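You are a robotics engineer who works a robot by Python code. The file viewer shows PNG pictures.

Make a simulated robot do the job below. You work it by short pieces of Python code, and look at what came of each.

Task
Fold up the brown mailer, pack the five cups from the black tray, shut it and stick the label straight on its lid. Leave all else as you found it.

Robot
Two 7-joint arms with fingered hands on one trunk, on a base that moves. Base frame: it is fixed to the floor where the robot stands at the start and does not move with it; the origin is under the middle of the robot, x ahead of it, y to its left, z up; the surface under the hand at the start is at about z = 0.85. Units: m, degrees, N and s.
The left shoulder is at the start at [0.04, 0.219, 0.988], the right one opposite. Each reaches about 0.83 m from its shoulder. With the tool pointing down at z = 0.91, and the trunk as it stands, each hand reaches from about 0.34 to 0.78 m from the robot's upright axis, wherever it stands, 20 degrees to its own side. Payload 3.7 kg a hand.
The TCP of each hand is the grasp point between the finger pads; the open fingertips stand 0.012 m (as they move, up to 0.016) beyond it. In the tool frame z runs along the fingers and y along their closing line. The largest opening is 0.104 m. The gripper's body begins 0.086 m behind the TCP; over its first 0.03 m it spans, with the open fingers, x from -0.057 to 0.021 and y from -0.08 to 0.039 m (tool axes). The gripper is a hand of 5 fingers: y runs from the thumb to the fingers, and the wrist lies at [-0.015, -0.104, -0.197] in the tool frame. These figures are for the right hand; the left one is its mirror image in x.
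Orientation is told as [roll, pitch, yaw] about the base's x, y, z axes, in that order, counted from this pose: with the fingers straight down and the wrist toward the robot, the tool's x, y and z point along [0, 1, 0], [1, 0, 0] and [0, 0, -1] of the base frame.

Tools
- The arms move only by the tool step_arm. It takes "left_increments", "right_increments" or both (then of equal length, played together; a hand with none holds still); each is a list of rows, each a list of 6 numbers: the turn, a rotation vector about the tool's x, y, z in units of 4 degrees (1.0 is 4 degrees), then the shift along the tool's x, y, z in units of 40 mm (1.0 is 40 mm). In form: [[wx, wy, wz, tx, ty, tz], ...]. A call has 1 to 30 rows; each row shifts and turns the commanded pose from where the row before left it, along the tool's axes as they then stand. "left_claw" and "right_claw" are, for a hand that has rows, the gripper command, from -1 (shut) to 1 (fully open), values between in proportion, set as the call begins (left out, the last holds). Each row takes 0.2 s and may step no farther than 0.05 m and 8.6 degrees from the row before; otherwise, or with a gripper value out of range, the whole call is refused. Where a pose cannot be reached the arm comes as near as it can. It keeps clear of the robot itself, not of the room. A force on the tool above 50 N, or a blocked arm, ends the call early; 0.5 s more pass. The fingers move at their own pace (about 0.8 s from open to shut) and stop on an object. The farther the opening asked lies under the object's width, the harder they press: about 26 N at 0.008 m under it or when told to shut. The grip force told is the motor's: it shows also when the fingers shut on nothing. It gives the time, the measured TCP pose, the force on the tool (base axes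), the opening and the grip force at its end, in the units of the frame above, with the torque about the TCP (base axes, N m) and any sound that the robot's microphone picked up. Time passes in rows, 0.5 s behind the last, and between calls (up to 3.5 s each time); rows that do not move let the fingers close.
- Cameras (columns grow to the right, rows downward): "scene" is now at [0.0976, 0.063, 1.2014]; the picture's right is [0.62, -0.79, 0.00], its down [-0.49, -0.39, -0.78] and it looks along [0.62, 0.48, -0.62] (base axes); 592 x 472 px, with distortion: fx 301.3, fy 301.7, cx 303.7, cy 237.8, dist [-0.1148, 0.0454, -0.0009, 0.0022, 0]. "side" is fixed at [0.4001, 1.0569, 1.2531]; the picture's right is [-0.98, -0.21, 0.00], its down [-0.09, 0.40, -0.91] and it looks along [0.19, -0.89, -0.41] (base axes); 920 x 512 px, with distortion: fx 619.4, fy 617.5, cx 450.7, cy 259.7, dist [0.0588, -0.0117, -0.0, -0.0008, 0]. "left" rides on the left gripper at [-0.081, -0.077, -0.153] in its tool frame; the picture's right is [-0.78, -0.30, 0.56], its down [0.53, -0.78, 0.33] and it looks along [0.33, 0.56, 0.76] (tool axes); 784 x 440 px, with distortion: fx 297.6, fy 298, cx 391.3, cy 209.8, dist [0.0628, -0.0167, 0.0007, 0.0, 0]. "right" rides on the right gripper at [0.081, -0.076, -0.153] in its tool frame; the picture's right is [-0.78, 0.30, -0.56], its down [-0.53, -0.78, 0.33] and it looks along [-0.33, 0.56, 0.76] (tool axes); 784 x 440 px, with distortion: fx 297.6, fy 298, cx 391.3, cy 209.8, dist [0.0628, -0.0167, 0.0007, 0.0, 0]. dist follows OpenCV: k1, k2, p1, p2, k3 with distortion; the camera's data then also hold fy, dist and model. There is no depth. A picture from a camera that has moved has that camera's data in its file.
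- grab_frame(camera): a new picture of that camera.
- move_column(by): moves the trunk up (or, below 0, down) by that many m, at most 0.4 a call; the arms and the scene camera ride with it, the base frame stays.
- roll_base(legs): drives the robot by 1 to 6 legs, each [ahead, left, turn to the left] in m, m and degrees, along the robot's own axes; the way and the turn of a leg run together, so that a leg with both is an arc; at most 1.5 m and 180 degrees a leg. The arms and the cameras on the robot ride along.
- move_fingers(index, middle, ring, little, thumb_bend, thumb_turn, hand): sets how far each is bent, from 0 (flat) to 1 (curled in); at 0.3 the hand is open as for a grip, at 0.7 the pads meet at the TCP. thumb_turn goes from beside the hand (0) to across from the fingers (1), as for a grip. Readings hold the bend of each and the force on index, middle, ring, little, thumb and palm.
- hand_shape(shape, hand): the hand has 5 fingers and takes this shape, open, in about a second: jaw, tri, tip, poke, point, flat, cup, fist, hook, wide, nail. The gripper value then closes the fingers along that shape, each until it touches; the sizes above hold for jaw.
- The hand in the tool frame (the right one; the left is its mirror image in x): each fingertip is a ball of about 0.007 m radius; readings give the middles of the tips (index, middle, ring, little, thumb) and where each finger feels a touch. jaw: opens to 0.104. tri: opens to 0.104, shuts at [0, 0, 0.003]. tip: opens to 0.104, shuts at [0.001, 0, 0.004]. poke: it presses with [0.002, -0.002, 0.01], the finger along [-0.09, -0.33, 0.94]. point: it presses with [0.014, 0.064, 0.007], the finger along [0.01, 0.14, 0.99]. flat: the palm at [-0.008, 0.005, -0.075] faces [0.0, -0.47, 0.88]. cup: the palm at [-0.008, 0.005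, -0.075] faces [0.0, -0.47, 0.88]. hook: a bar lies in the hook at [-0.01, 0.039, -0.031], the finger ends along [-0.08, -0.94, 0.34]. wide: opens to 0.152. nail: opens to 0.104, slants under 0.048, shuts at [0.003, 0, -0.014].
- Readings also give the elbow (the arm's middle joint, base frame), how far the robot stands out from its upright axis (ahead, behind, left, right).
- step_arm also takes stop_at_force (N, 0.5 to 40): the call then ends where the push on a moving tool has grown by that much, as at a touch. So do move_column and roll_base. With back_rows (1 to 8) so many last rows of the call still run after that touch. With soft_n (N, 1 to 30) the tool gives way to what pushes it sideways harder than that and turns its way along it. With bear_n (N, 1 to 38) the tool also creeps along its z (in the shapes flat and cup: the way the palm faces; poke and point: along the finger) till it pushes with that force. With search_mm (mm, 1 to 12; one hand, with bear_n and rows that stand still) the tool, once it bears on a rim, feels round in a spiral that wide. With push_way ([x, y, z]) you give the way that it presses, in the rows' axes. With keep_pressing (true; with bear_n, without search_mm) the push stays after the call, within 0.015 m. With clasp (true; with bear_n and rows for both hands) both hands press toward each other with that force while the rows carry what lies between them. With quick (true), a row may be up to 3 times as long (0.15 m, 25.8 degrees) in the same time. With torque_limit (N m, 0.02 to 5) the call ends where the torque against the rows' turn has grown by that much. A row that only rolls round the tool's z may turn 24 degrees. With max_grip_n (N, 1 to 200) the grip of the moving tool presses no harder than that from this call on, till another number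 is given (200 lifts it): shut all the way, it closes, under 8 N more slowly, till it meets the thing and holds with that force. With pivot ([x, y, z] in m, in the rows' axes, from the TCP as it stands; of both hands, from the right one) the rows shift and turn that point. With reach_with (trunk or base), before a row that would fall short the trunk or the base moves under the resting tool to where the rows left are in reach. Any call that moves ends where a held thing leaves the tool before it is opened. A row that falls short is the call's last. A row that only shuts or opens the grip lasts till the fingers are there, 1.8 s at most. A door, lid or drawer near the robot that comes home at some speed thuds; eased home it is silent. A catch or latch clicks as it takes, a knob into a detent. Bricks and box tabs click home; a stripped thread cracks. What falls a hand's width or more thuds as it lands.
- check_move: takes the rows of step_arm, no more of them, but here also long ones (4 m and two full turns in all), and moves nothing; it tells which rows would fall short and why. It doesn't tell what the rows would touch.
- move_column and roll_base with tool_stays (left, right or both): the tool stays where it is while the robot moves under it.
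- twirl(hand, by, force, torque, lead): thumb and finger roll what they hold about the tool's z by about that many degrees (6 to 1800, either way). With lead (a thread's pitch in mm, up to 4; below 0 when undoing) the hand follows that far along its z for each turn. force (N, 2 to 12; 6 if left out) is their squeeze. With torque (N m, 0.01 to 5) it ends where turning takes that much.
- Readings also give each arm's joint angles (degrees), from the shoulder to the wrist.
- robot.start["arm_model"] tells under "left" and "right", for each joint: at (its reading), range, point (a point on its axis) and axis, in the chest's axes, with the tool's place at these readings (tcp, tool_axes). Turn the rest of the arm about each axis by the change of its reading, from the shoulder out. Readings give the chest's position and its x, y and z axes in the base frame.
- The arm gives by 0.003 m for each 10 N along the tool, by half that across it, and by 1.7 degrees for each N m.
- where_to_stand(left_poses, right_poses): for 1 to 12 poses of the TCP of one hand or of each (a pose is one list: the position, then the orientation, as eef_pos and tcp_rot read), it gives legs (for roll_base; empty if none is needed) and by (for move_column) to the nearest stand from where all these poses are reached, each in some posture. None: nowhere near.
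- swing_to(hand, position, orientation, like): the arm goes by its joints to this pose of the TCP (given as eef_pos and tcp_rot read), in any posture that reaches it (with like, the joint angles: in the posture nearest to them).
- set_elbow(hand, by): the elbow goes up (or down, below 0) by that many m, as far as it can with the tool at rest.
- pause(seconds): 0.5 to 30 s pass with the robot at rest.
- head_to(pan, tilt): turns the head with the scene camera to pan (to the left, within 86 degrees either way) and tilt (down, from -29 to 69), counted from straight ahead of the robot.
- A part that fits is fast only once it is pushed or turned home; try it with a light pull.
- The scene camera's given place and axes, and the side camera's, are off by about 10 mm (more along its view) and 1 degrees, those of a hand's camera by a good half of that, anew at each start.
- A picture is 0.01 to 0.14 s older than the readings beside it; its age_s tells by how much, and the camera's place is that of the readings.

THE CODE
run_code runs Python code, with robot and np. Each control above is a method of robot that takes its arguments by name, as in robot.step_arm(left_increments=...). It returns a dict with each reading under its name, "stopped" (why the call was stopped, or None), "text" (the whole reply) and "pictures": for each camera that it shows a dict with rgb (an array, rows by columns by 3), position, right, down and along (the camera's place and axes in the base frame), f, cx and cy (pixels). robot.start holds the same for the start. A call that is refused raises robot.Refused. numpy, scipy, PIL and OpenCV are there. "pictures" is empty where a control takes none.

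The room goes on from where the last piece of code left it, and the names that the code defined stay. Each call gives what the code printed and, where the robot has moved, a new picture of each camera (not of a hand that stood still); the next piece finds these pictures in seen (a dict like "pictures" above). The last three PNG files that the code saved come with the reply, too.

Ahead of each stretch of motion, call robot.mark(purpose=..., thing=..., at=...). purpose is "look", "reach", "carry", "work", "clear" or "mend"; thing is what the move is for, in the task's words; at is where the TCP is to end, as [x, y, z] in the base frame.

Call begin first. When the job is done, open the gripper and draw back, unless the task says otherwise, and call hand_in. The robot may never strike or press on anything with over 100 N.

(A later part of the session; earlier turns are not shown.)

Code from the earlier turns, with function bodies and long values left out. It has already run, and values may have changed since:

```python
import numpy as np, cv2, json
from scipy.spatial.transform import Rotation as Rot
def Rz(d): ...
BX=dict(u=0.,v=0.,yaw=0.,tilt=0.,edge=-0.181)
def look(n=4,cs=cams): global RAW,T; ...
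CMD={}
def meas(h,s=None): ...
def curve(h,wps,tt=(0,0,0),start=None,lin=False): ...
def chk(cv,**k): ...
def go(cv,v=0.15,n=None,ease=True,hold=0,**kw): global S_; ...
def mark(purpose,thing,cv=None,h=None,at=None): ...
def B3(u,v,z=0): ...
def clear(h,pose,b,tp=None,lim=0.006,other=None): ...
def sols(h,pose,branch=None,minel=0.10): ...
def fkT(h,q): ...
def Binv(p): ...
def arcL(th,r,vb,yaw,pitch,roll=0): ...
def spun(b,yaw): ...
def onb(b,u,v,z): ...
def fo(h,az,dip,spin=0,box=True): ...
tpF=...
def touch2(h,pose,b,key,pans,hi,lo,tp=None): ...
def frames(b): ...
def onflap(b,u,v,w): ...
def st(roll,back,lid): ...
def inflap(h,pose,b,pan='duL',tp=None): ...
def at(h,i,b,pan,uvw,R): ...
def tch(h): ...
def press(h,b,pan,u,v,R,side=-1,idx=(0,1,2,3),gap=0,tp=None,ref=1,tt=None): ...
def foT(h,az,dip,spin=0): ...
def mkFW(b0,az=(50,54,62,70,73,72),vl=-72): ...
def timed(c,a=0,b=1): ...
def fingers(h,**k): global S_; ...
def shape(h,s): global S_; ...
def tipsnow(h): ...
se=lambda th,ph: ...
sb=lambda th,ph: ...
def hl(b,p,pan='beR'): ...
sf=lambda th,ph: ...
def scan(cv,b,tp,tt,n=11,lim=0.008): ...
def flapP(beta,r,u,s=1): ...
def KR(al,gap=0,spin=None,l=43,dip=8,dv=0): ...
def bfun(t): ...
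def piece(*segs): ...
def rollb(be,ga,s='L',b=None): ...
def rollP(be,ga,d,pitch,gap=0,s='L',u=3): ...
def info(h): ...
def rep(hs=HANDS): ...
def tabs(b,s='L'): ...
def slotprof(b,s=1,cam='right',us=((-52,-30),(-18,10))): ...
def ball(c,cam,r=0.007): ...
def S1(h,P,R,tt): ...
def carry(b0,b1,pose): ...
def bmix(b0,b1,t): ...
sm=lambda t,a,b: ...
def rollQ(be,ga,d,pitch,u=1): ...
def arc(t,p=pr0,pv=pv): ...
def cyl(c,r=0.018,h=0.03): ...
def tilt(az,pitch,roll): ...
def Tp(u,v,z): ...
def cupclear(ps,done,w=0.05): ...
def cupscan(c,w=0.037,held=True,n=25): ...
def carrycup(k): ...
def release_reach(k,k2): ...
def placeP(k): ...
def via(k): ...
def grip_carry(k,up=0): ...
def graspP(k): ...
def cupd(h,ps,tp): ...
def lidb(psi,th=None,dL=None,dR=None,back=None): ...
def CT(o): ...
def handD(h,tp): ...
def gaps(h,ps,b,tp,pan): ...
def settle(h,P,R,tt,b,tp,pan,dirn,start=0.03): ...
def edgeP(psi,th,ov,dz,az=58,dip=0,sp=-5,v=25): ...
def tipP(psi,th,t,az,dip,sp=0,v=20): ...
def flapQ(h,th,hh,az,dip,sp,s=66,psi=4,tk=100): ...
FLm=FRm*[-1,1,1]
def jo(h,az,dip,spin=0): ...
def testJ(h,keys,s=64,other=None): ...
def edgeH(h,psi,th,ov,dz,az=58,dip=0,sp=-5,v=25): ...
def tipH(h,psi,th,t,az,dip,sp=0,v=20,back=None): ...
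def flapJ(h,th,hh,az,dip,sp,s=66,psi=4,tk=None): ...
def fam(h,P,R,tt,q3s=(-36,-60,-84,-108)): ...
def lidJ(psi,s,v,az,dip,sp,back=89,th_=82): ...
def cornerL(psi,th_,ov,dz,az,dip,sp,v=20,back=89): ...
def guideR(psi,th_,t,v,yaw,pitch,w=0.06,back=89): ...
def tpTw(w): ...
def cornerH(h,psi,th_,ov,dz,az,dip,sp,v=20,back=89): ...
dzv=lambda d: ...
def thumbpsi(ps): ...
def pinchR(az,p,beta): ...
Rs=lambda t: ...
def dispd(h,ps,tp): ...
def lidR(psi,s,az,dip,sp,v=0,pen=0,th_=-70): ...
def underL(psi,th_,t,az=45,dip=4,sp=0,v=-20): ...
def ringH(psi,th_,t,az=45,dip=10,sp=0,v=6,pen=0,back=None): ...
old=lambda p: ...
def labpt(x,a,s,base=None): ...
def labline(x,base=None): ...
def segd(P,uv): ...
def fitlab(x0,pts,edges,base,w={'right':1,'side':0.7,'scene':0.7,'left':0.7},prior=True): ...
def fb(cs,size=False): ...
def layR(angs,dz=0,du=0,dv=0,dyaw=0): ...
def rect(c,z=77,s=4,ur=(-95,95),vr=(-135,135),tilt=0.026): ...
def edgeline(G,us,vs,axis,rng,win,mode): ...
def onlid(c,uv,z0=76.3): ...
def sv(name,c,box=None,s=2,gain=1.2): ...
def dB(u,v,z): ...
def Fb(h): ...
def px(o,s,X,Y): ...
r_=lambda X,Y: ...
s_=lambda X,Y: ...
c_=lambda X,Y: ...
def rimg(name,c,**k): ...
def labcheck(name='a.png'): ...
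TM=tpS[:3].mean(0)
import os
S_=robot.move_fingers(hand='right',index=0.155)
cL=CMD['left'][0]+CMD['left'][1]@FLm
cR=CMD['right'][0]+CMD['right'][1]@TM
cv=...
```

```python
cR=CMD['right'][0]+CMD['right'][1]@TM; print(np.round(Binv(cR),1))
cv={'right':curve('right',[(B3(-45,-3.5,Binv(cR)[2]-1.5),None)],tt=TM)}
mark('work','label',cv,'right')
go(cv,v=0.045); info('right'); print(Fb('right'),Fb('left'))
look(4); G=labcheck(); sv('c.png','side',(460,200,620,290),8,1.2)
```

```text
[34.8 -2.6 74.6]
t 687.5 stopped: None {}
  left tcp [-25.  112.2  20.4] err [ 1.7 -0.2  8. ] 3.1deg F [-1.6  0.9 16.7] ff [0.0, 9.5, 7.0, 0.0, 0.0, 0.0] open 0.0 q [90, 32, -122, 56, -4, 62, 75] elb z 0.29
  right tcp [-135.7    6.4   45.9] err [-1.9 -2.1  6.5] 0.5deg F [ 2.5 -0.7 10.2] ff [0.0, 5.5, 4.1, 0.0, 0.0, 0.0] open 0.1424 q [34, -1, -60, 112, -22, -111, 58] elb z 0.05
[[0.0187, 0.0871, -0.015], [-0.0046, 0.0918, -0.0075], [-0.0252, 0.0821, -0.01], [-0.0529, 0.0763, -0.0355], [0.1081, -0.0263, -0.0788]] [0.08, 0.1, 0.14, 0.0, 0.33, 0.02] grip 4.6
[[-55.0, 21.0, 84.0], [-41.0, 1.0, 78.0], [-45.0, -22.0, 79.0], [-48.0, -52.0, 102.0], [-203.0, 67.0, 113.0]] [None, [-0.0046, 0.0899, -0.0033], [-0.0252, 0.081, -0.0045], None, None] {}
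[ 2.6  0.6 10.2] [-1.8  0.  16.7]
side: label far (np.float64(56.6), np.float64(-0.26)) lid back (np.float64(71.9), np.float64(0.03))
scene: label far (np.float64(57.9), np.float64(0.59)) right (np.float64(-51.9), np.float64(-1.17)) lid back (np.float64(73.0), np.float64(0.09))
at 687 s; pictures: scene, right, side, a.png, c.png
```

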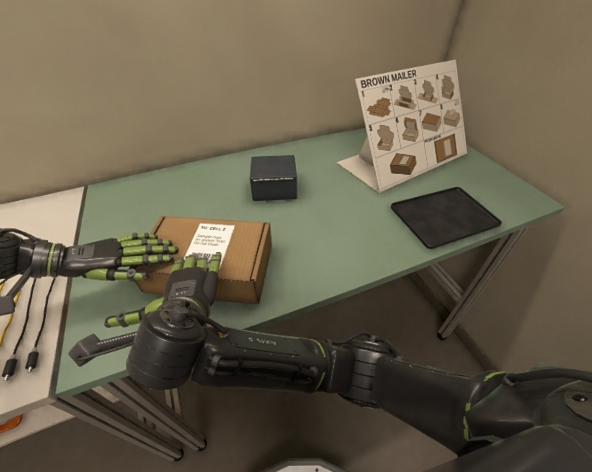

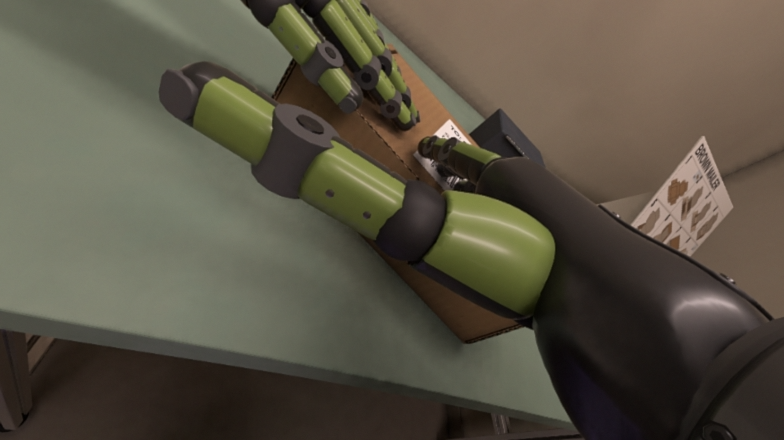

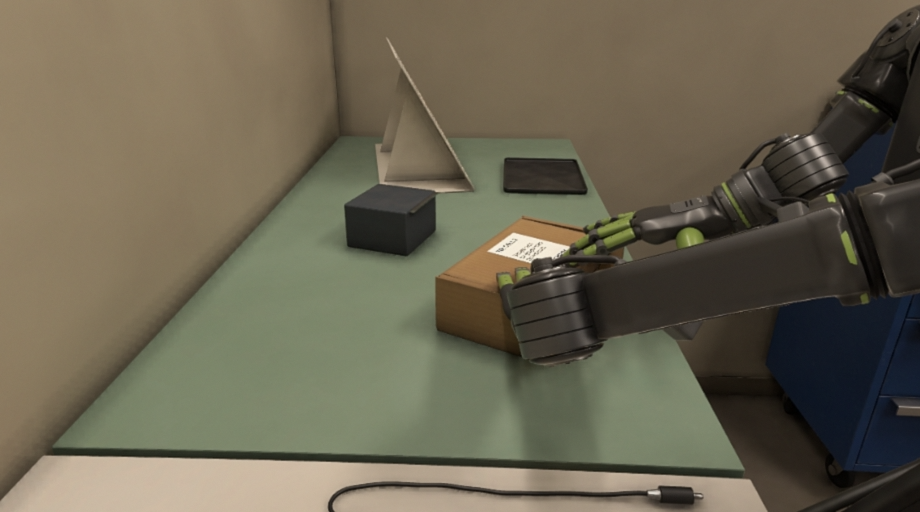

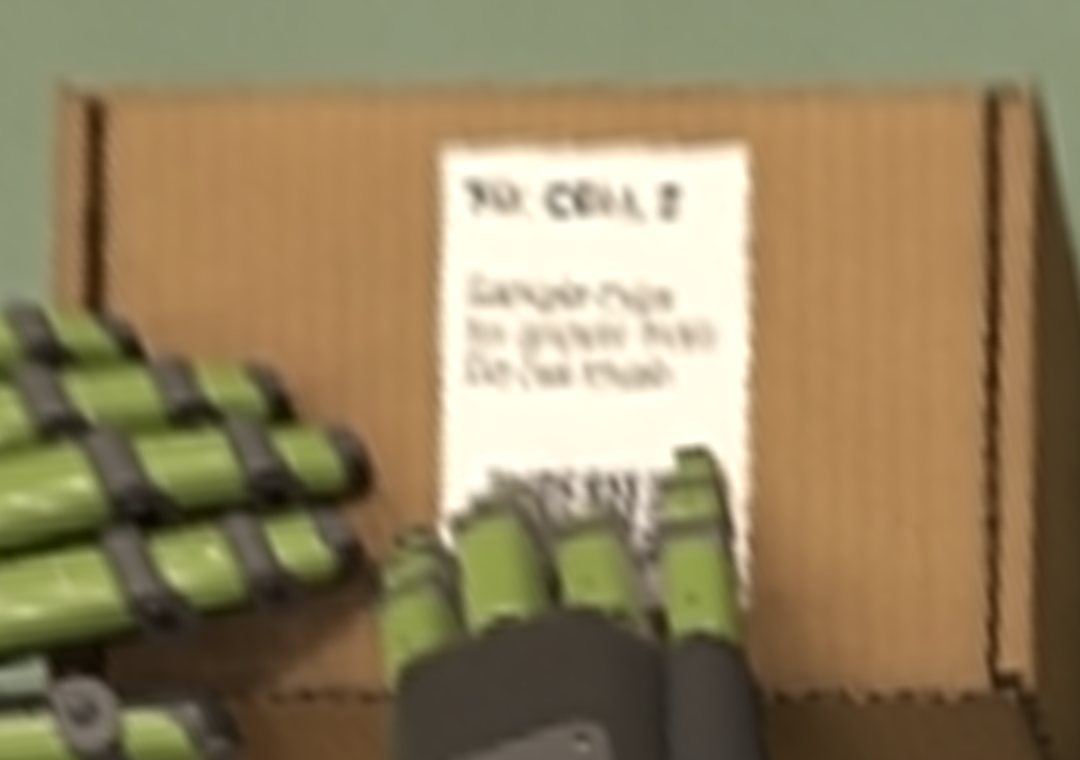

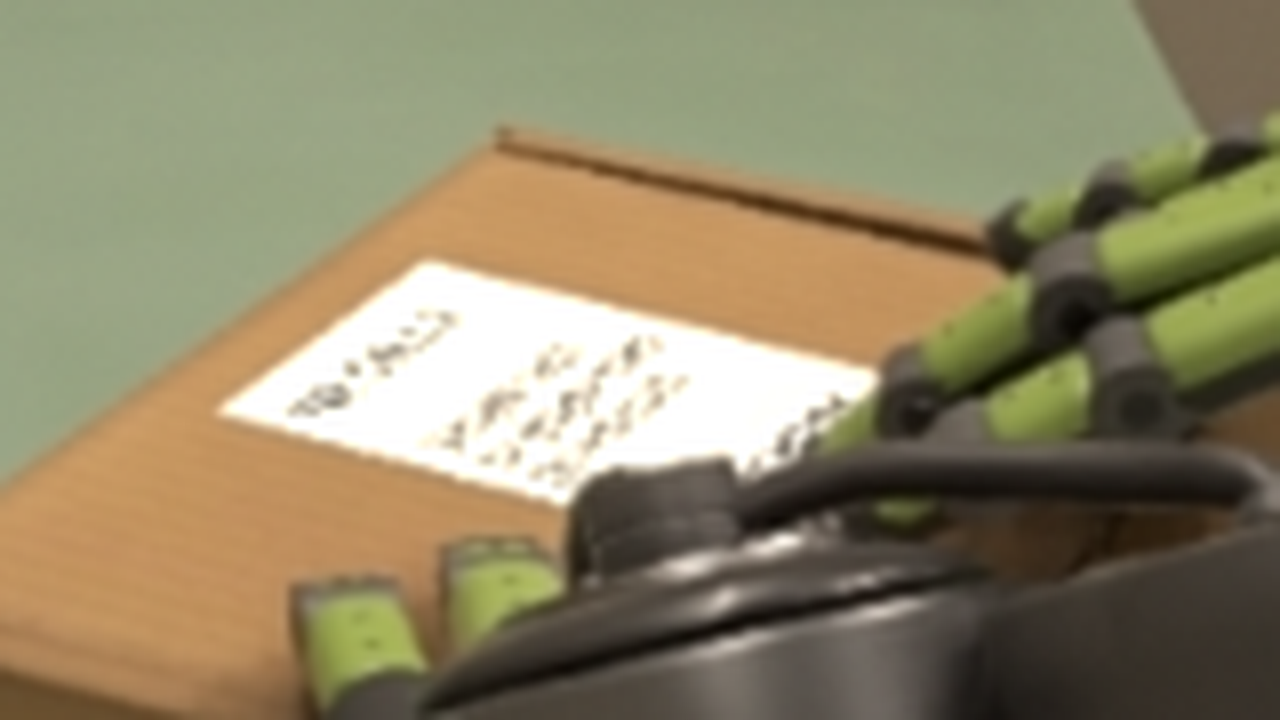

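```python
TMid=np.array([-0.008,0.091,-0.007]); p,R=CMD['right']; c0=Binv(p+R@TMid); print(np.round(c0,1))
R35=Rz(16)@R; zf=lambda u:c0[2]+0.03*(u-c0[0])
wps=[(B3(-42,7,zf(-42)),R35),(B3(-20,8,zf(-20)),R35),(B3(36,8,zf(36)),R35),(B3(47,3,zf(47)),R35),(B3(47,-12,zf(47)),R35),(B3(36,-17,zf(36)-0.5),R35),(B3(-50,-17,zf(-50)-1),R35)]
cv={'right':curve('right',wps,tt=TMid)}
tpN=np.array(S_['right_fingertips']); oth=('left',meas('left'),tpF['left'])
for t in np.linspace(0,1,13):
    ps=cv['right'][0](t); ps=(ps[0]+[0,0,0.006],ps[1]); s=sols('right',ps,False)
    print(np.round(Binv(ps[0]+tpN[:3]@ps[1].T)).astype(int).tolist(),{k:v for k,v in clear('right',ps,BX,tpN,lim=0.008,other=oth).items() if 'hand' in k or k[:3] in('thb','pal','lit','fla','cam')},round(s[0][0]) if s else None)
chk(cv,v=0.06,ease=False)
```

```text
[-40.4   0.5  71.3]
[[-54, 24, 84], [-41, 4, 78], [-44, -19, 78]] {'idxT/hand': -2} 19
[[-59, 27, 83], [-43, 8, 78], [-44, -15, 78]] {'idxT/hand': -3} 25
[[-61, 27, 83], [-44, 10, 78], [-42, -13, 78]] {'idxT/hand': -2} 26
[[-60, 26, 84], [-41, 10, 78], [-38, -12, 78]] {'idxT/hand': -2} 24
[[-35, 27, 84], [-17, 11, 79], [-13, -11, 79]] {'idxT/hand': -1} 26
[[-13, 28, 85], [6, 13, 79], [9, -10, 79]] {'idx/hand': 8, 'idxT/hand': -2} 29
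[[9, 28, 86], [28, 12, 80], [31, -10, 80]] {} 31
[[28, 19, 86], [47, 3, 81], [50, -19, 81]] {} 32
[[18, 3, 85], [37, -13, 80], [40, -36, 80]] {} 27
[[-2, -4, 84], [16, -19, 79], [20, -42, 79]] {} 24
[[-24, -6, 83], [-5, -22, 78], [-2, -44, 78]] {} 21
[[-47, -4, 83], [-28, -20, 77], [-25, -42, 77]] {} 19
[[-70, 2, 82], [-51, -14, 77], [-48, -36, 77]] {} 18
rows 23 every row is in reach
right fingertips at the last pose, as now bent (base frame): [[0.385, 0.332, 0.923], [0.398, 0.31, 0.917], [0.393, 0.288, 0.917], [0.388, 0.258, 0.941], [0.24, 0.385, 0.956]]
at 687 s; pictures: scene, side
```

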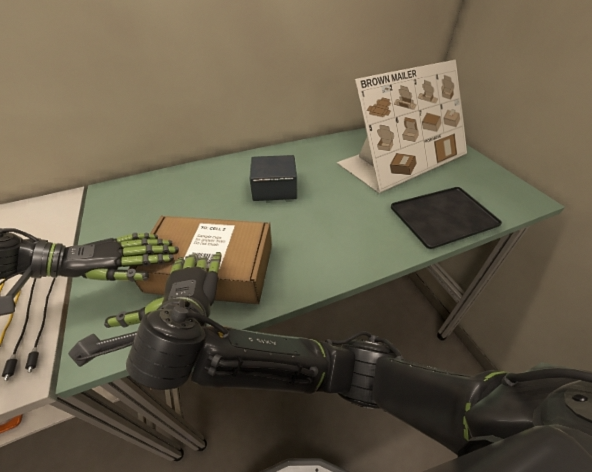

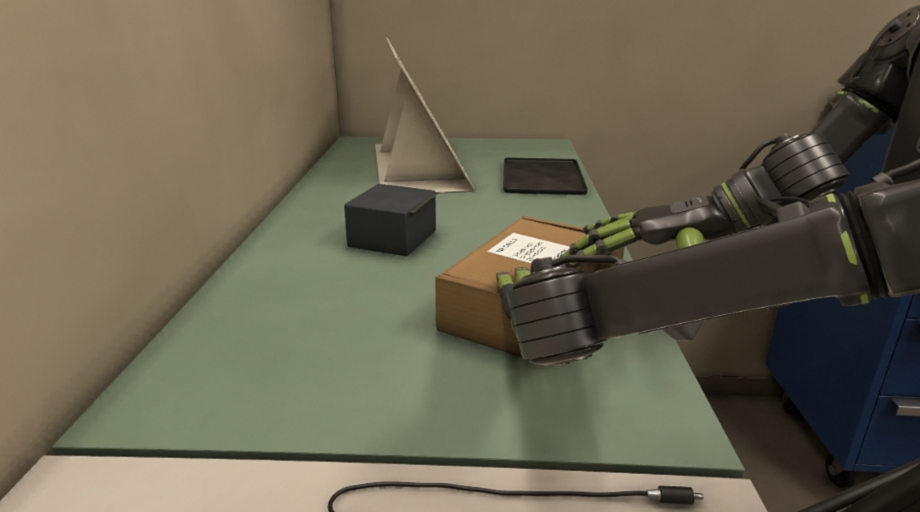

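```python
wps=[(B3(-42,7,zf(-42)),R35),(B3(-30,8,zf(-30)),R35),(B3(40,9,zf(40)+0.5),R35),(B3(47,3,zf(47)),R35),(B3(47,-10,zf(47)),R35),(B3(43,-18,zf(43)-0.5),R35)]
cv={'right':curve('right',wps,tt=TMid,lin=True)}
mark('work','label',cv,'right')
go(cv,v=0.06); info('right'); print(Fb('right'),Fb('left'))
look(4); sv('c.png','side',(460,200,620,290),8,1.1)
```

```text
t 691.0 stopped: None {}
  left tcp [-23.1 109.8  21.1] err [ 3.6 -2.6  8.7] 2.7deg F [ 2.8 -0.1 17.5] ff [0.0, 9.5, 7.2, 0.0, 0.0, 0.0] open 0.0 q [90, 32, -122, 56, -4, 62, 76] elb z 0.29
  right tcp [-73.  -70.9  45.9] err [-1.6 -0.3  4.5] 0.7deg F [ 1.6 -1.3 11.6] ff [0.0, 7.8, 2.7, 0.0, 0.0, 0.1] open 0.1424 q [34, 17, -46, 117, 1, -88, 44] elb z 0.06
[[0.0187, 0.0871, -0.015], [-0.0115, 0.0931, -0.01], [-0.0267, 0.0843, -0.0126], [-0.0529, 0.0763, -0.0355], [0.1081, -0.0263, -0.0788]] [0.08, 0.1, 0.12, 0.0, 0.33, 0.02] grip 5.4
[[21.0, 0.0, 85.0], [44.0, -21.0, 82.0], [45.0, -38.0, 82.0], [48.0, -68.0, 103.0], [-135.0, 1.0, 112.0]] [None, [-0.0119, 0.092, -0.0042], [-0.0275, 0.0825, -0.0075], None, None] {}
[ 2.  -0.4 11.6] [ 2.5  1.2 17.5]
at 691 s; pictures: scene, right, side, c.png
```

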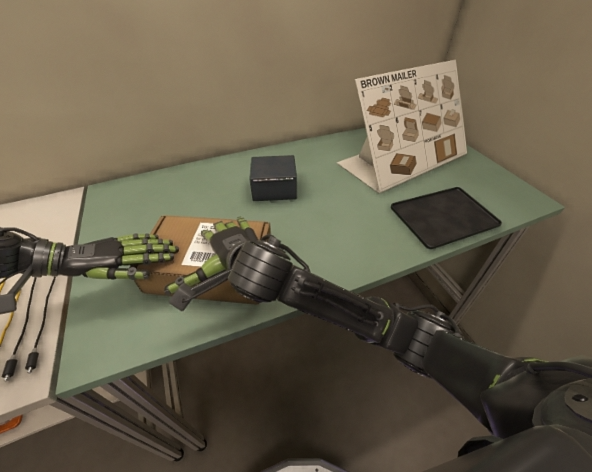

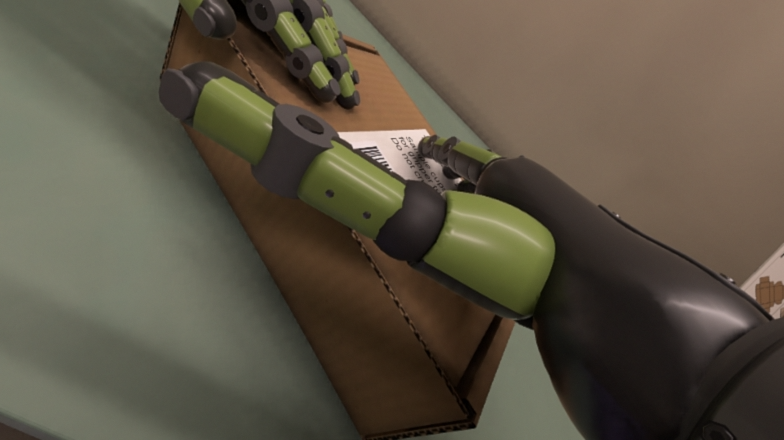

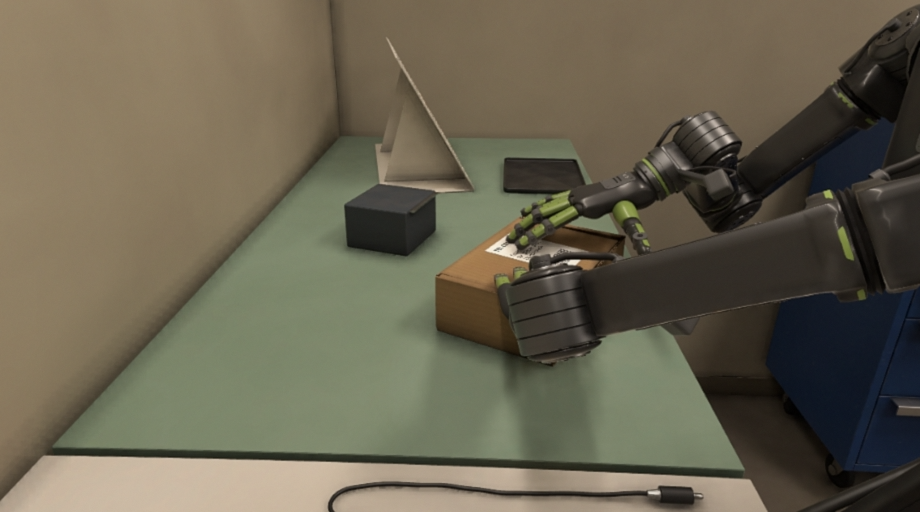

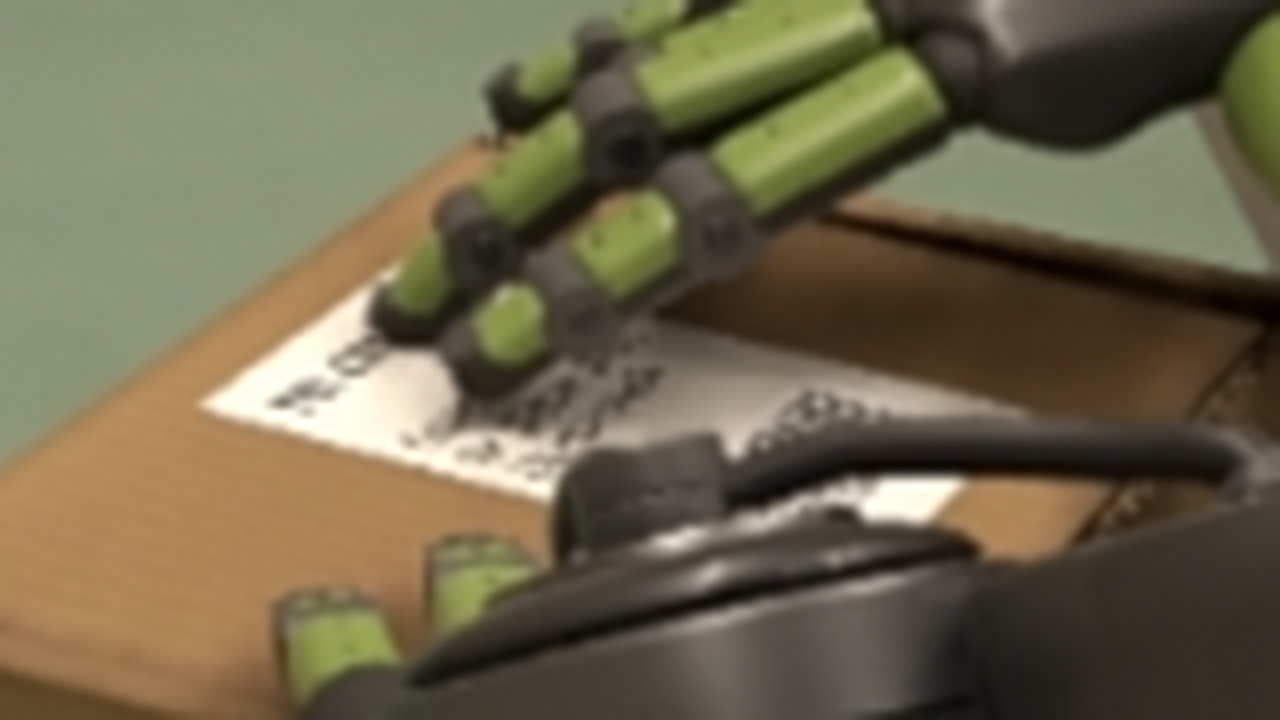

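```python
R2=fo('right',34,24,3.5); print(np.degrees(Rot.from_matrix(R2@R35.T).magnitude()))
wps=[(B3(44,-21,zf(44)),R2),(B3(-48,-22,zf(-48)-0.5),R2)]
cv={'right':curve('right',wps,tt=TMid,lin=True)}
mark('work','label',cv,'right')
go(cv,v=0.055); info('right'); print(Fb('right'),Fb('left'))
look(4); G=labcheck(); sv('c.png','side',(460,200,620,290),8,1.1)
```

```text
4.500000000000017
t 693.6 stopped: None {}
  left tcp [-25.6 111.5  21.5] err [ 1.1 -0.9  9.1] 3.1deg F [-1.5  2.3 16.4] ff [0.0, 9.5, 7.2, 0.0, 0.0, 0.0] open 0.0 q [90, 32, -122, 56, -4, 62, 75] elb z 0.29
  right tcp [-154.4  -30.6   46.8] err [-0.4 -3.9  7.5] 0.9deg F [ 3.8 -4.9 12.9] ff [0.0, 4.0, 7.8, 0.0, 0.0, 0.1] open 0.1424 q [28, 12, -54, 128, -11, -100, 52] elb z 0.03
[[0.0187, 0.0871, -0.015], [-0.0082, 0.09, -0.0076], [-0.0336, 0.0815, -0.0104], [-0.0529, 0.0763, -0.0355], [0.1081, -0.0263, -0.0788]] [0.08, 0.11, 0.13, 0.0, 0.33, 0.02] grip 5.7
[[-65.0, -7.0, 87.0], [-47.0, -27.0, 79.0], [-41.0, -54.0, 78.0], [-41.0, -77.0, 100.0], [-220.0, -1.0, 121.0]] [None, [-0.0081, 0.0896, -0.0024], [-0.0328, 0.0811, -0.0058], None, None] {}
[ 5.7 -2.6 12.9] [-2.4  1.4 16.4]
side: label far (np.float64(56.9), np.float64(-0.21)) lid back (np.float64(72.2), np.float64(0.08))
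scene: label far (np.float64(58.4), np.float64(0.63)) right (np.float64(-51.9), np.float64(2.05)) lid back (np.float64(73.5), np.float64(0.1))
at 694 s; pictures: scene, right, side, a.png, c.png
```

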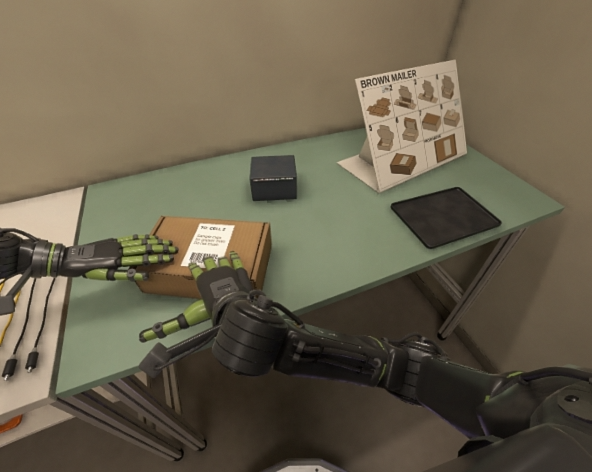

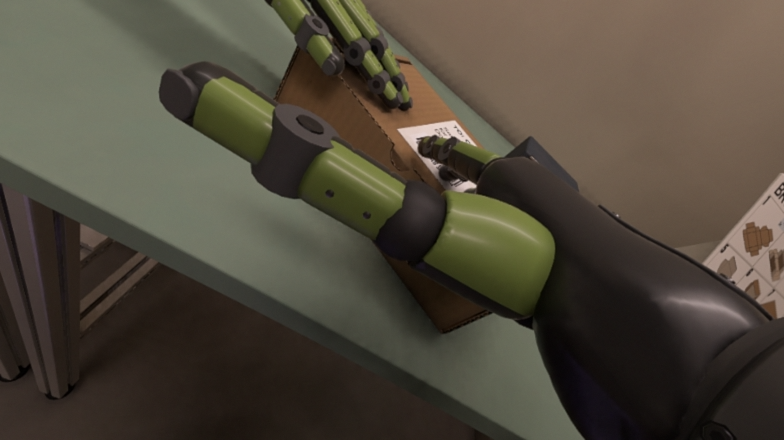

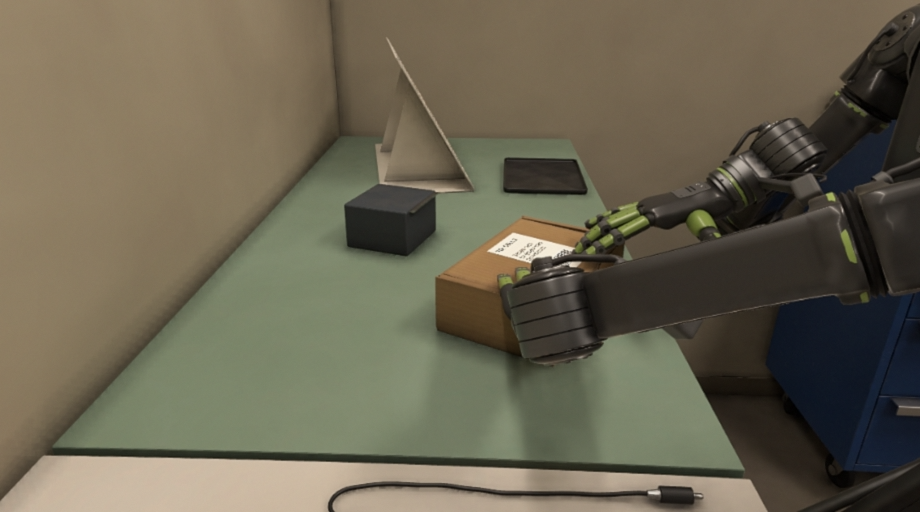

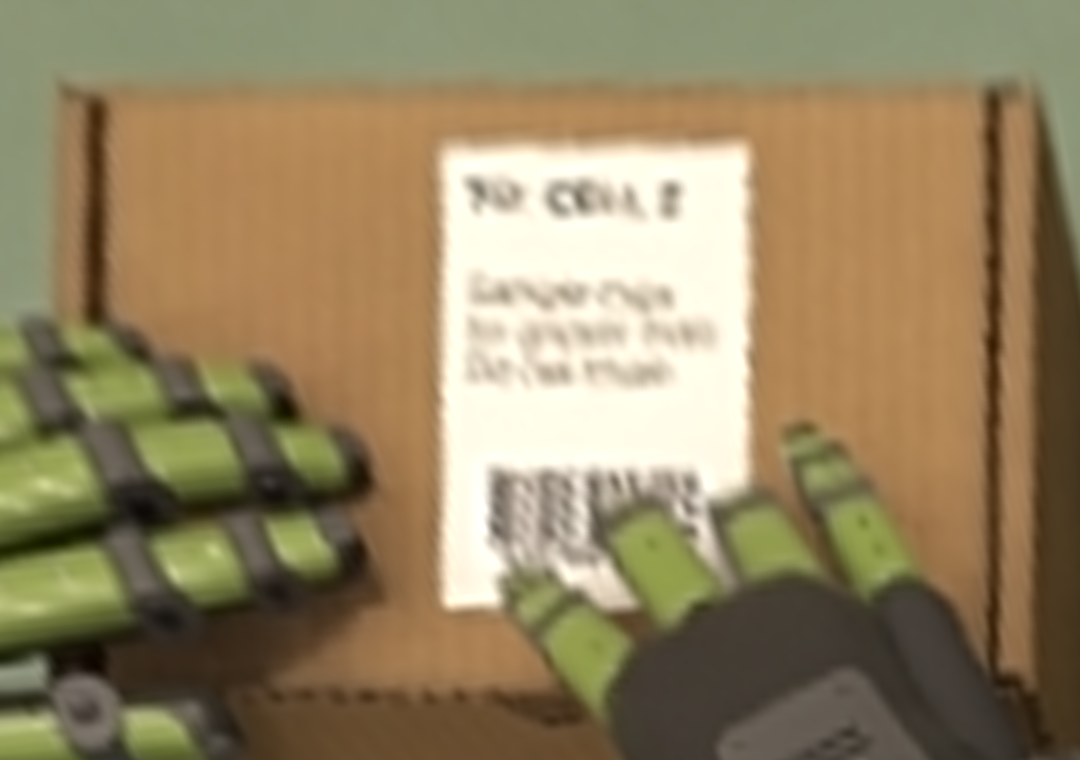

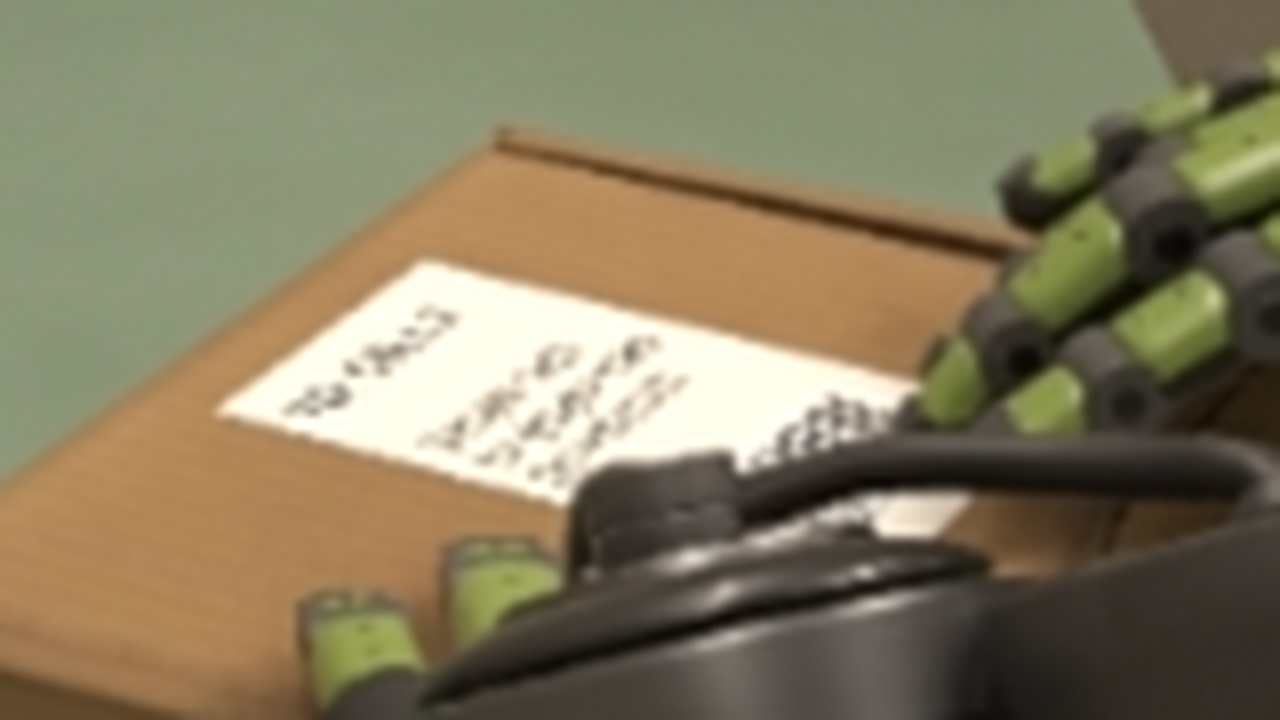

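```python
R3=fo('right',30,24,-2); p,R=CMD['right']; c1=Binv(p+R@TMid); print(np.round(c1,1))
wps=[(B3(-47,-23,c1[2]+15),R),(B3(-30,-27,94),None),(B3(25,-35,96),R3),(B3(43,-36,88),R3),(B3(45,-36,zf(45)+0.5),R3),(B3(38,-36,zf(38)),R3),(B3(-50,-36,zf(-50)),R3)]
cv={'right':curve('right',wps,tt=TMid,lin=True)}
mark('work','label',cv,'right')
go(cv,v=0.065); info('right'); print(Fb('right'),Fb('left'))
look(4); G=labcheck()
```

```text
[-48.  -22.   70.6]
t 697.5 stopped: None {}
  left tcp [-25.5 111.6  21.4] err [ 1.2 -0.7  9. ] 3.1deg F [-0.6  2.6 15.8] ff [0.1, 10.2, 6.0, 0.0, 0.1, 0.1] open 0.0 q [90, 32, -122, 56, -4, 62, 75] elb z 0.29
  right tcp [-162.6  -42.6   46.3] err [-0.5 -4.3  7.3] 0.4deg F [ 2.2 -4.5  8.1] ff [0.0, 5.2, 3.7, 0.0, 0.0, 0.1] open 0.1424 q [30, 12, -56, 128, -13, -105, 50] elb z 0.03
[[0.0187, 0.0871, -0.015], [-0.0123, 0.0917, -0.0075], [-0.0306, 0.0807, -0.0088], [-0.0529, 0.0763, -0.0355], [0.1081, -0.0263, -0.0788]] [0.08, 0.1, 0.14, 0.0, 0.33, 0.02] grip 4.6
[[-67.0, -21.0, 84.0], [-46.0, -44.0, 79.0], [-46.0, -65.0, 78.0], [-45.0, -90.0, 103.0], [-222.0, -7.0, 111.0]] [None, [-0.0117, 0.0906, -0.0024], [-0.0301, 0.08, -0.0048], None, None] {}
[ 4.1 -2.9  8.1] [-1.8  2.  15.8]
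side: label far (np.float64(57.2), np.float64(-0.3)) lid back (np.float64(72.4), np.float64(0.02))
scene: label far (np.float64(58.5), np.float64(0.43)) right (np.float64(-51.8), np.float64(2.01)) lid back (np.float64(73.7), np.float64(0.07))
at 697 s; pictures: scene, right, side, a.png
```

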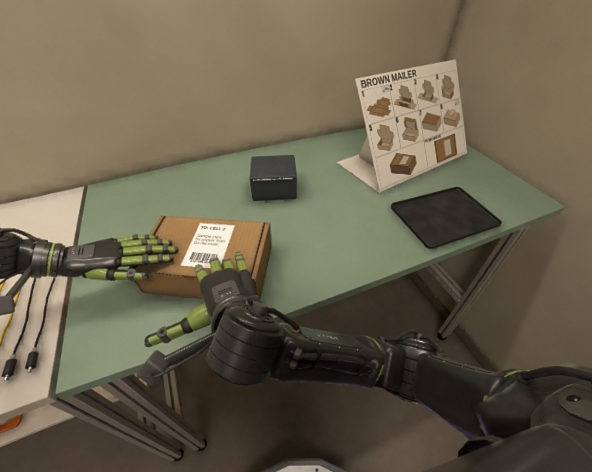

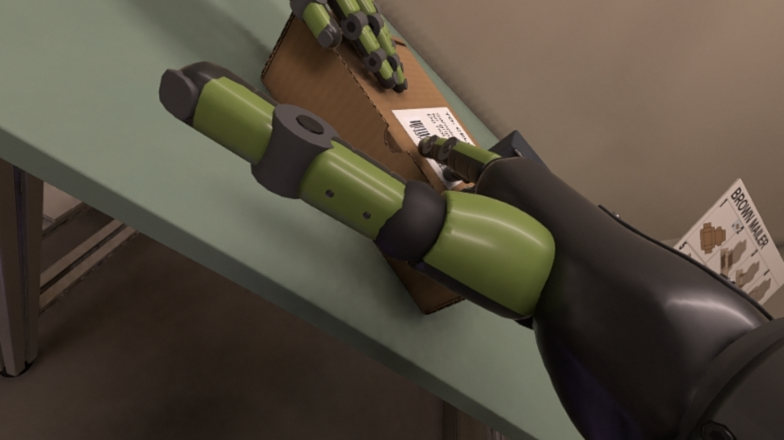

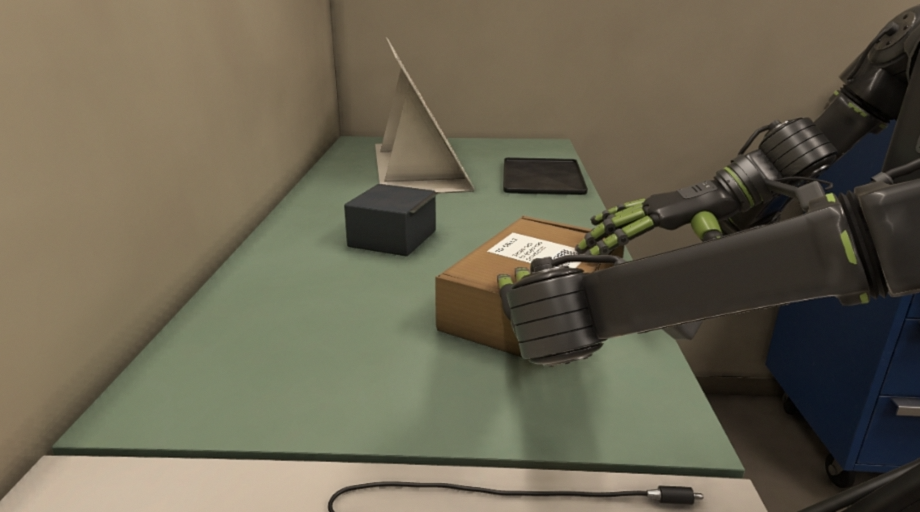

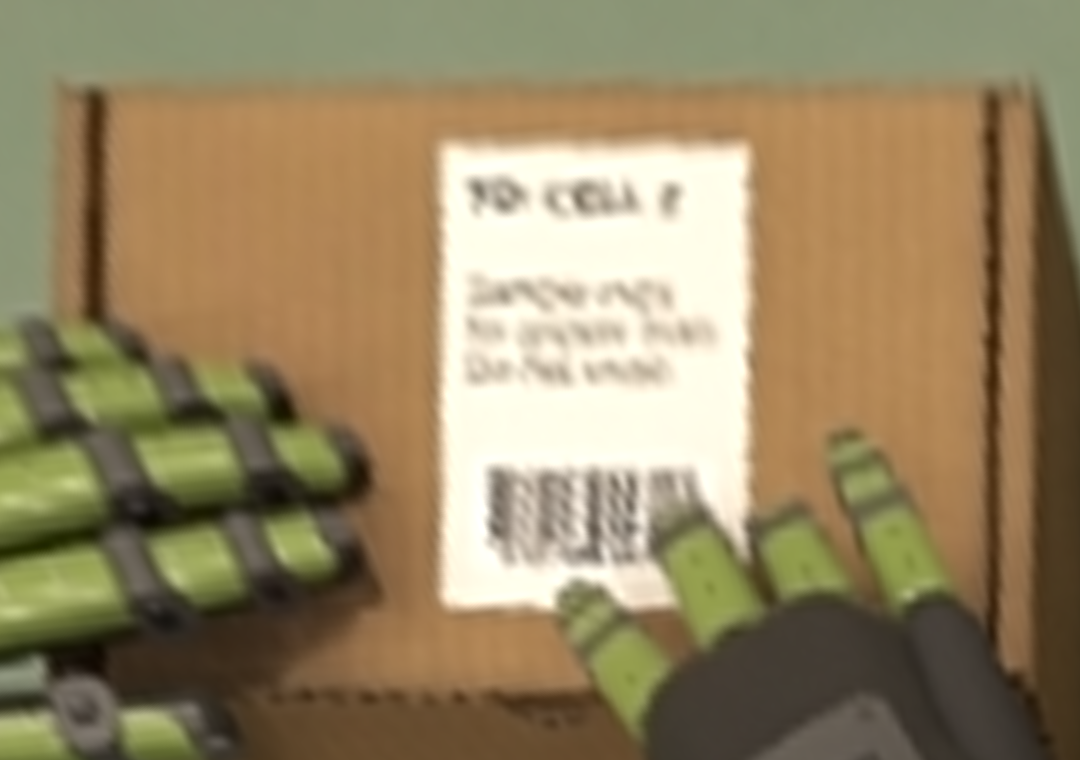

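```python
pR,R=CMD['right']; cR=pR+R@TMid; pL,RL=CMD['left']; cL=pL+RL@FLm
RE=fo('right',40,22,0)
cv={'right':curve('right',[(cR+dB(0,0,25),R),(B3(-55,-90,150),None),(B3(-55,-200,200),RE)],tt=TMid),
    'left':curve('left',[(cL+dB(0,0,30),RL),(B3(-25,85,150),None),(B3(-30,150,200),fo('left',-55,18,0))],tt=FLm)}
scan(cv,BX,{'right':np.array(S_['right_fingertips']),'left':tpF['left']},{'right':TMid,'left':FLm},n=7,lim=0.01)
chk(cv,v=0.13)
```

```text
0.00 r [-50, -36, 71] {'idx/front': 9, 'idxT/front': 2, 'idxT/lid': -4, 'mid/lid': 7, 'midT/lid': -9, 'ring/lid': 4, 'ringT/lid': -7, 'idxT/tuck': 1} 17 l [-23, 43, 65] {'idx/front': 8, 'thb/front': 7, 'thbT/front': 5, 'idx/lid': -3, 'idxT/lid': -9, 'mid/lid': -4, 'midT/lid': -9, 'ring/lid': -5, 'ringT/lid': -8, 'lit/lid': 1, 'litT/lid': -7, 'thbT/lid': 7, 'thbT/tuck': 7, 'ring/duL': 9, 'lit/duL': 3, 'litT/duL': 2, 'idx/outL': 9, 'ring/outL': 9, 'lit/outL': 6, 'litT/outL': 9, 'idx/topL': 10, 'ring/topL': 7, 'lit/topL': 3, 'litT/topL': 3, 'idx/inL': 10, 'ring/inL': 7, 'lit/inL': 3, 'litT/inL': 3} 41
0.17 r [-50, -38, 106] {} 14 l [-23, 43, 95] {} 40
0.33 r [-53, -65, 134] {} 8 l [-24, 55, 121] {} 38
0.50 r [-55, -98, 155] {} 1 l [-25, 79, 144] {} 34
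0.67 r [-56, -129, 173] {} None l [-26, 101, 165] {} 32
0.83 r [-56, -163, 189] {} None l [-28, 124, 183] {} 33
1.00 r [-55, -200, 200] {} None l [-30, 150, 200] {} 33
rows 9 right hand would fall short: row 5, 6, 7, 8, 9 (row 5: the arm would meet the robot's body; short by 0.028 m and 2.0 degrees; the last pose is in reach with the trunk moved by -0.15 m; with reach_with the robot looks for a place from which the rows are in reach)
left fingertips at the last pose, as now bent (base frame): [[0.45, 0.465, 1.05], [0.474, 0.462, 1.046], [0.493, 0.476, 1.047], [0.506, 0.507, 1.05], [0.409, 0.501, 1.054]]
right fingertips at the last pose, as now bent (base frame): [[0.321, 0.159, 1.055], [0.339, 0.133, 1.049], [0.335, 0.112, 1.047], [0.332, 0.086, 1.072], [0.172, 0.197, 1.085]]
at 697 s; pictures: scene, side
```

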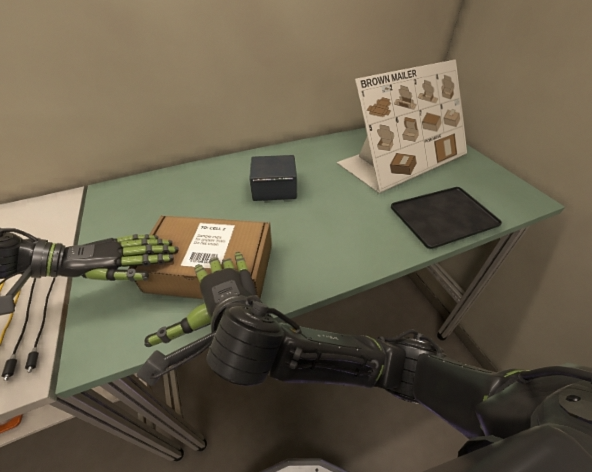

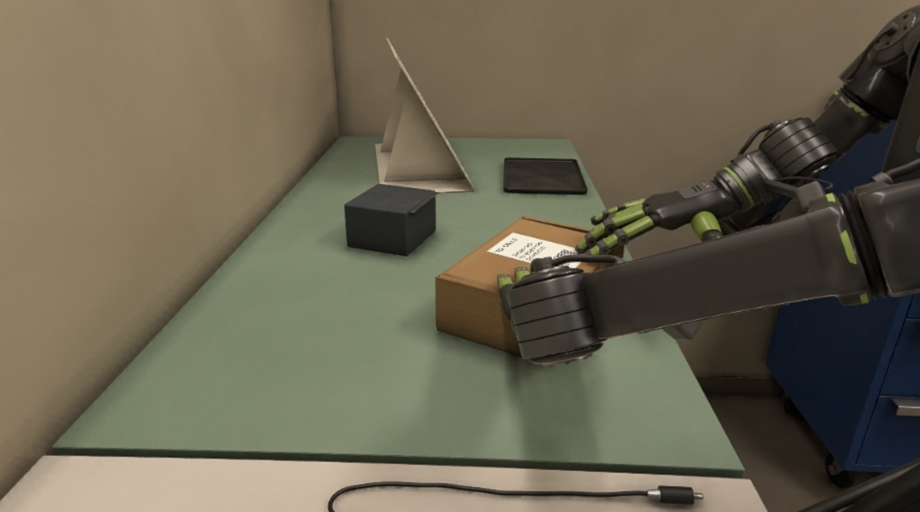

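```python
RE=fo('right',62,25,0)
cv['right']=curve('right',[(cR+dB(0,0,25),R),(B3(-35,-90,140),fo('right',42,25,0)),(B3(0,-200,175),RE)],tt=TMid)
scan({'right':cv['right']},BX,{'right':np.array(S_['right_fingertips']),'left':tpF['left']},{'right':TMid},n=7,lim=0.01)
chk(cv,v=0.13)
```

```text
0.00 r [-50, -36, 71] {'idx/front': 9, 'idxT/front': 2, 'idxT/lid': -4, 'mid/lid': 7, 'midT/lid': -9, 'ring/lid': 4, 'ringT/lid': -7, 'idxT/tuck': 1} 17
0.17 r [-49, -38, 105] {} 13
0.33 r [-42, -67, 128] {} 6
0.50 r [-32, -100, 145] {} 1
0.67 r [-22, -131, 158] {} None
0.83 r [-12, -165, 169] {} 1
1.00 r [0, -200, 175] {} 6
rows 9 right hand would fall short: row 6, 7 (row 6: joint 4 at its end (1 is at the shoulder); short by 0.036 m and 5.0 degrees; another posture of the arm reaches the last pose; with reach_with the robot looks for a place from which the rows are in reach)
left fingertips at the last pose, as now bent (base frame): [[0.45, 0.465, 1.05], [0.474, 0.462, 1.046], [0.493, 0.476, 1.047], [0.506, 0.507, 1.05], [0.409, 0.501, 1.054]]
right fingertips at the last pose, as now bent (base frame): [[0.365, 0.134, 1.029], [0.391, 0.115, 1.022], [0.395, 0.095, 1.021], [0.403, 0.07, 1.046], [0.214, 0.113, 1.066]]
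at 697 s; pictures: scene, side
```

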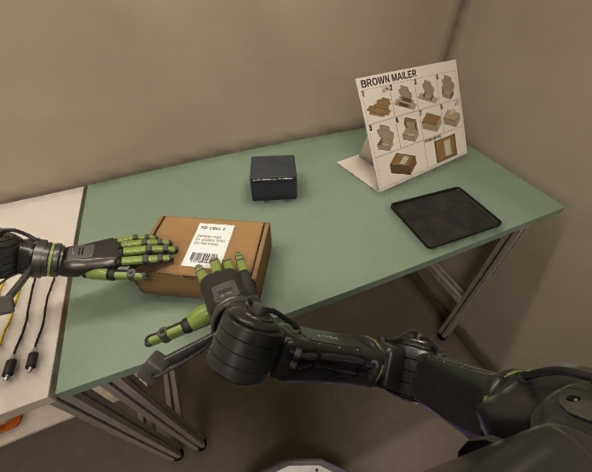

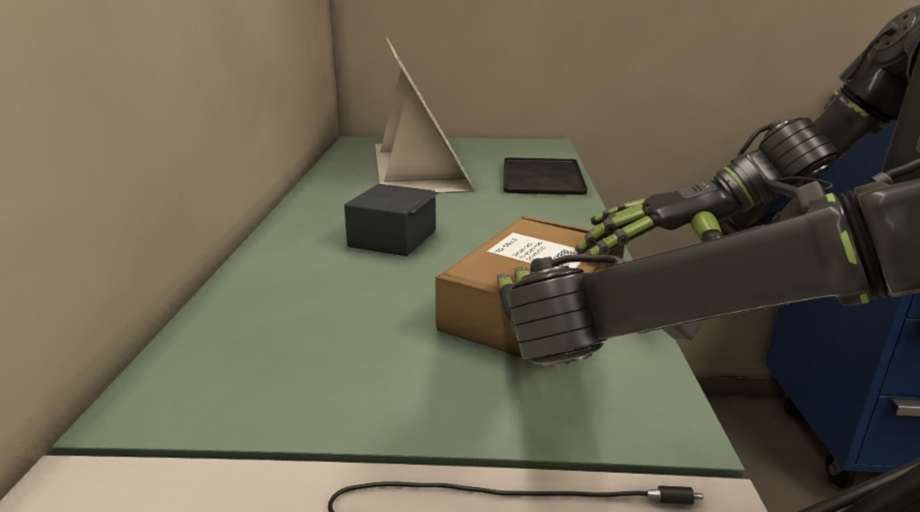

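```python
RE=fo('right',62,33,0)
cv['right']=curve('right',[(cR+dB(3,0,25),R),(B3(5,-95,140),fo('right',43,28,0)),(B3(75,-215,175),RE)],tt=TMid)
scan({'right':cv['right']},BX,{'right':np.array(S_['right_fingertips']),'left':tpF['left']},{'right':TMid},n=7,lim=0.01)
chk(cv,v=0.13)
```

```text
0.00 r [-50, -36, 71] {'idx/front': 9, 'idxT/front': 2, 'idxT/lid': -4, 'mid/lid': 7, 'midT/lid': -9, 'ring/lid': 4, 'ringT/lid': -7, 'idxT/tuck': 1} 17
0.17 r [-41, -40, 108] {} 13
0.33 r [-13, -70, 129] {} 9
0.50 r [12, -106, 145] {} 8
0.67 r [33, -140, 158] {} 11
0.83 r [54, -176, 168] {} 16
1.00 r [75, -215, 175] {} 25
rows 10 every row is in reach
left fingertips at the last pose, as now bent (base frame): [[0.45, 0.465, 1.05], [0.475, 0.462, 1.046], [0.493, 0.476, 1.047], [0.507, 0.507, 1.05], [0.409, 0.501, 1.054]]
right fingertips at the last pose, as now bent (base frame): [[0.432, 0.095, 1.028], [0.458, 0.077, 1.02], [0.462, 0.056, 1.021], [0.472, 0.034, 1.047], [0.285, 0.079, 1.082]]
at 697 s; pictures: scene, side
```

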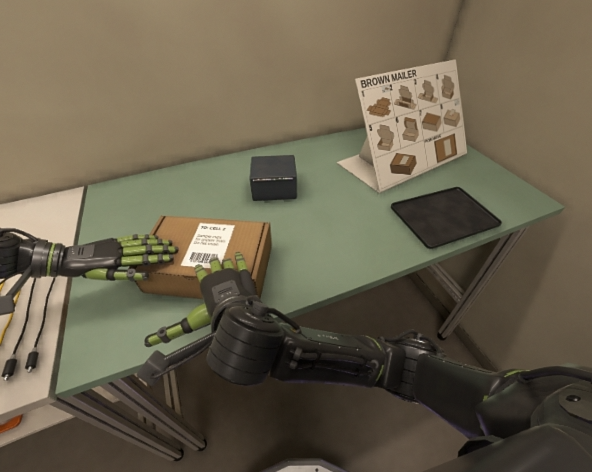

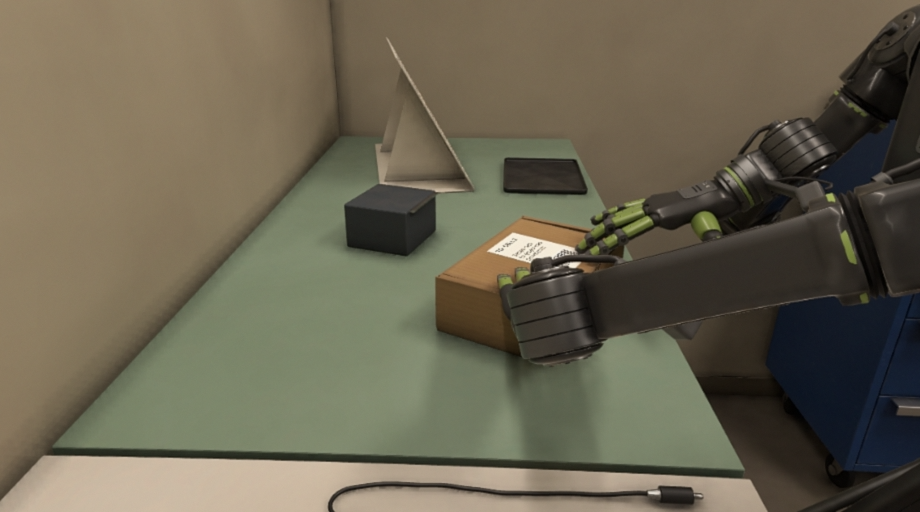

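```python
mark('clear','mailer',cv,'right')
go(cv,v=0.12)
look(6); G=labcheck()
sv('c.png','side',(400,170,680,380),4.5,1.15); sv('b.png','scene',(110,195,300,320),6,1.1)
```

```text
t 700.9 stopped: None {}
  left tcp [  8.  204.3 139.7] err [ 1.7 -0.7 -2.3] 0.5deg F [-0.7  0.  -0.5] ff [0.0, 0.1, 0.0, 0.0, 0.0, 0.0] open 0.0 q [102, 39, -122, 50, -6, 73, 85] elb z 0.34
  right tcp [-128.5 -299.7  155.3] err [-0.8  1.3 -1.7] 1.8deg F [-0.  -0.3 -0.4] ff [0.1, 0.1, 0.0, 0.1, 0.0, 0.1] open 0.1424 q [32, 46, 1, 119, 70, -96, -1] elb z 0.12
side: label far (np.float64(58.7), np.float64(3.7)) lid back (np.float64(73.4), np.float64(0.69))
scene: label far (np.float64(58.4), np.float64(0.78)) right (np.float64(-51.4), np.float64(1.24)) lid back (np.float64(73.5), np.float64(0.12))
at 701 s; pictures: scene, right, left, side, a.png, c.png, b.png
```

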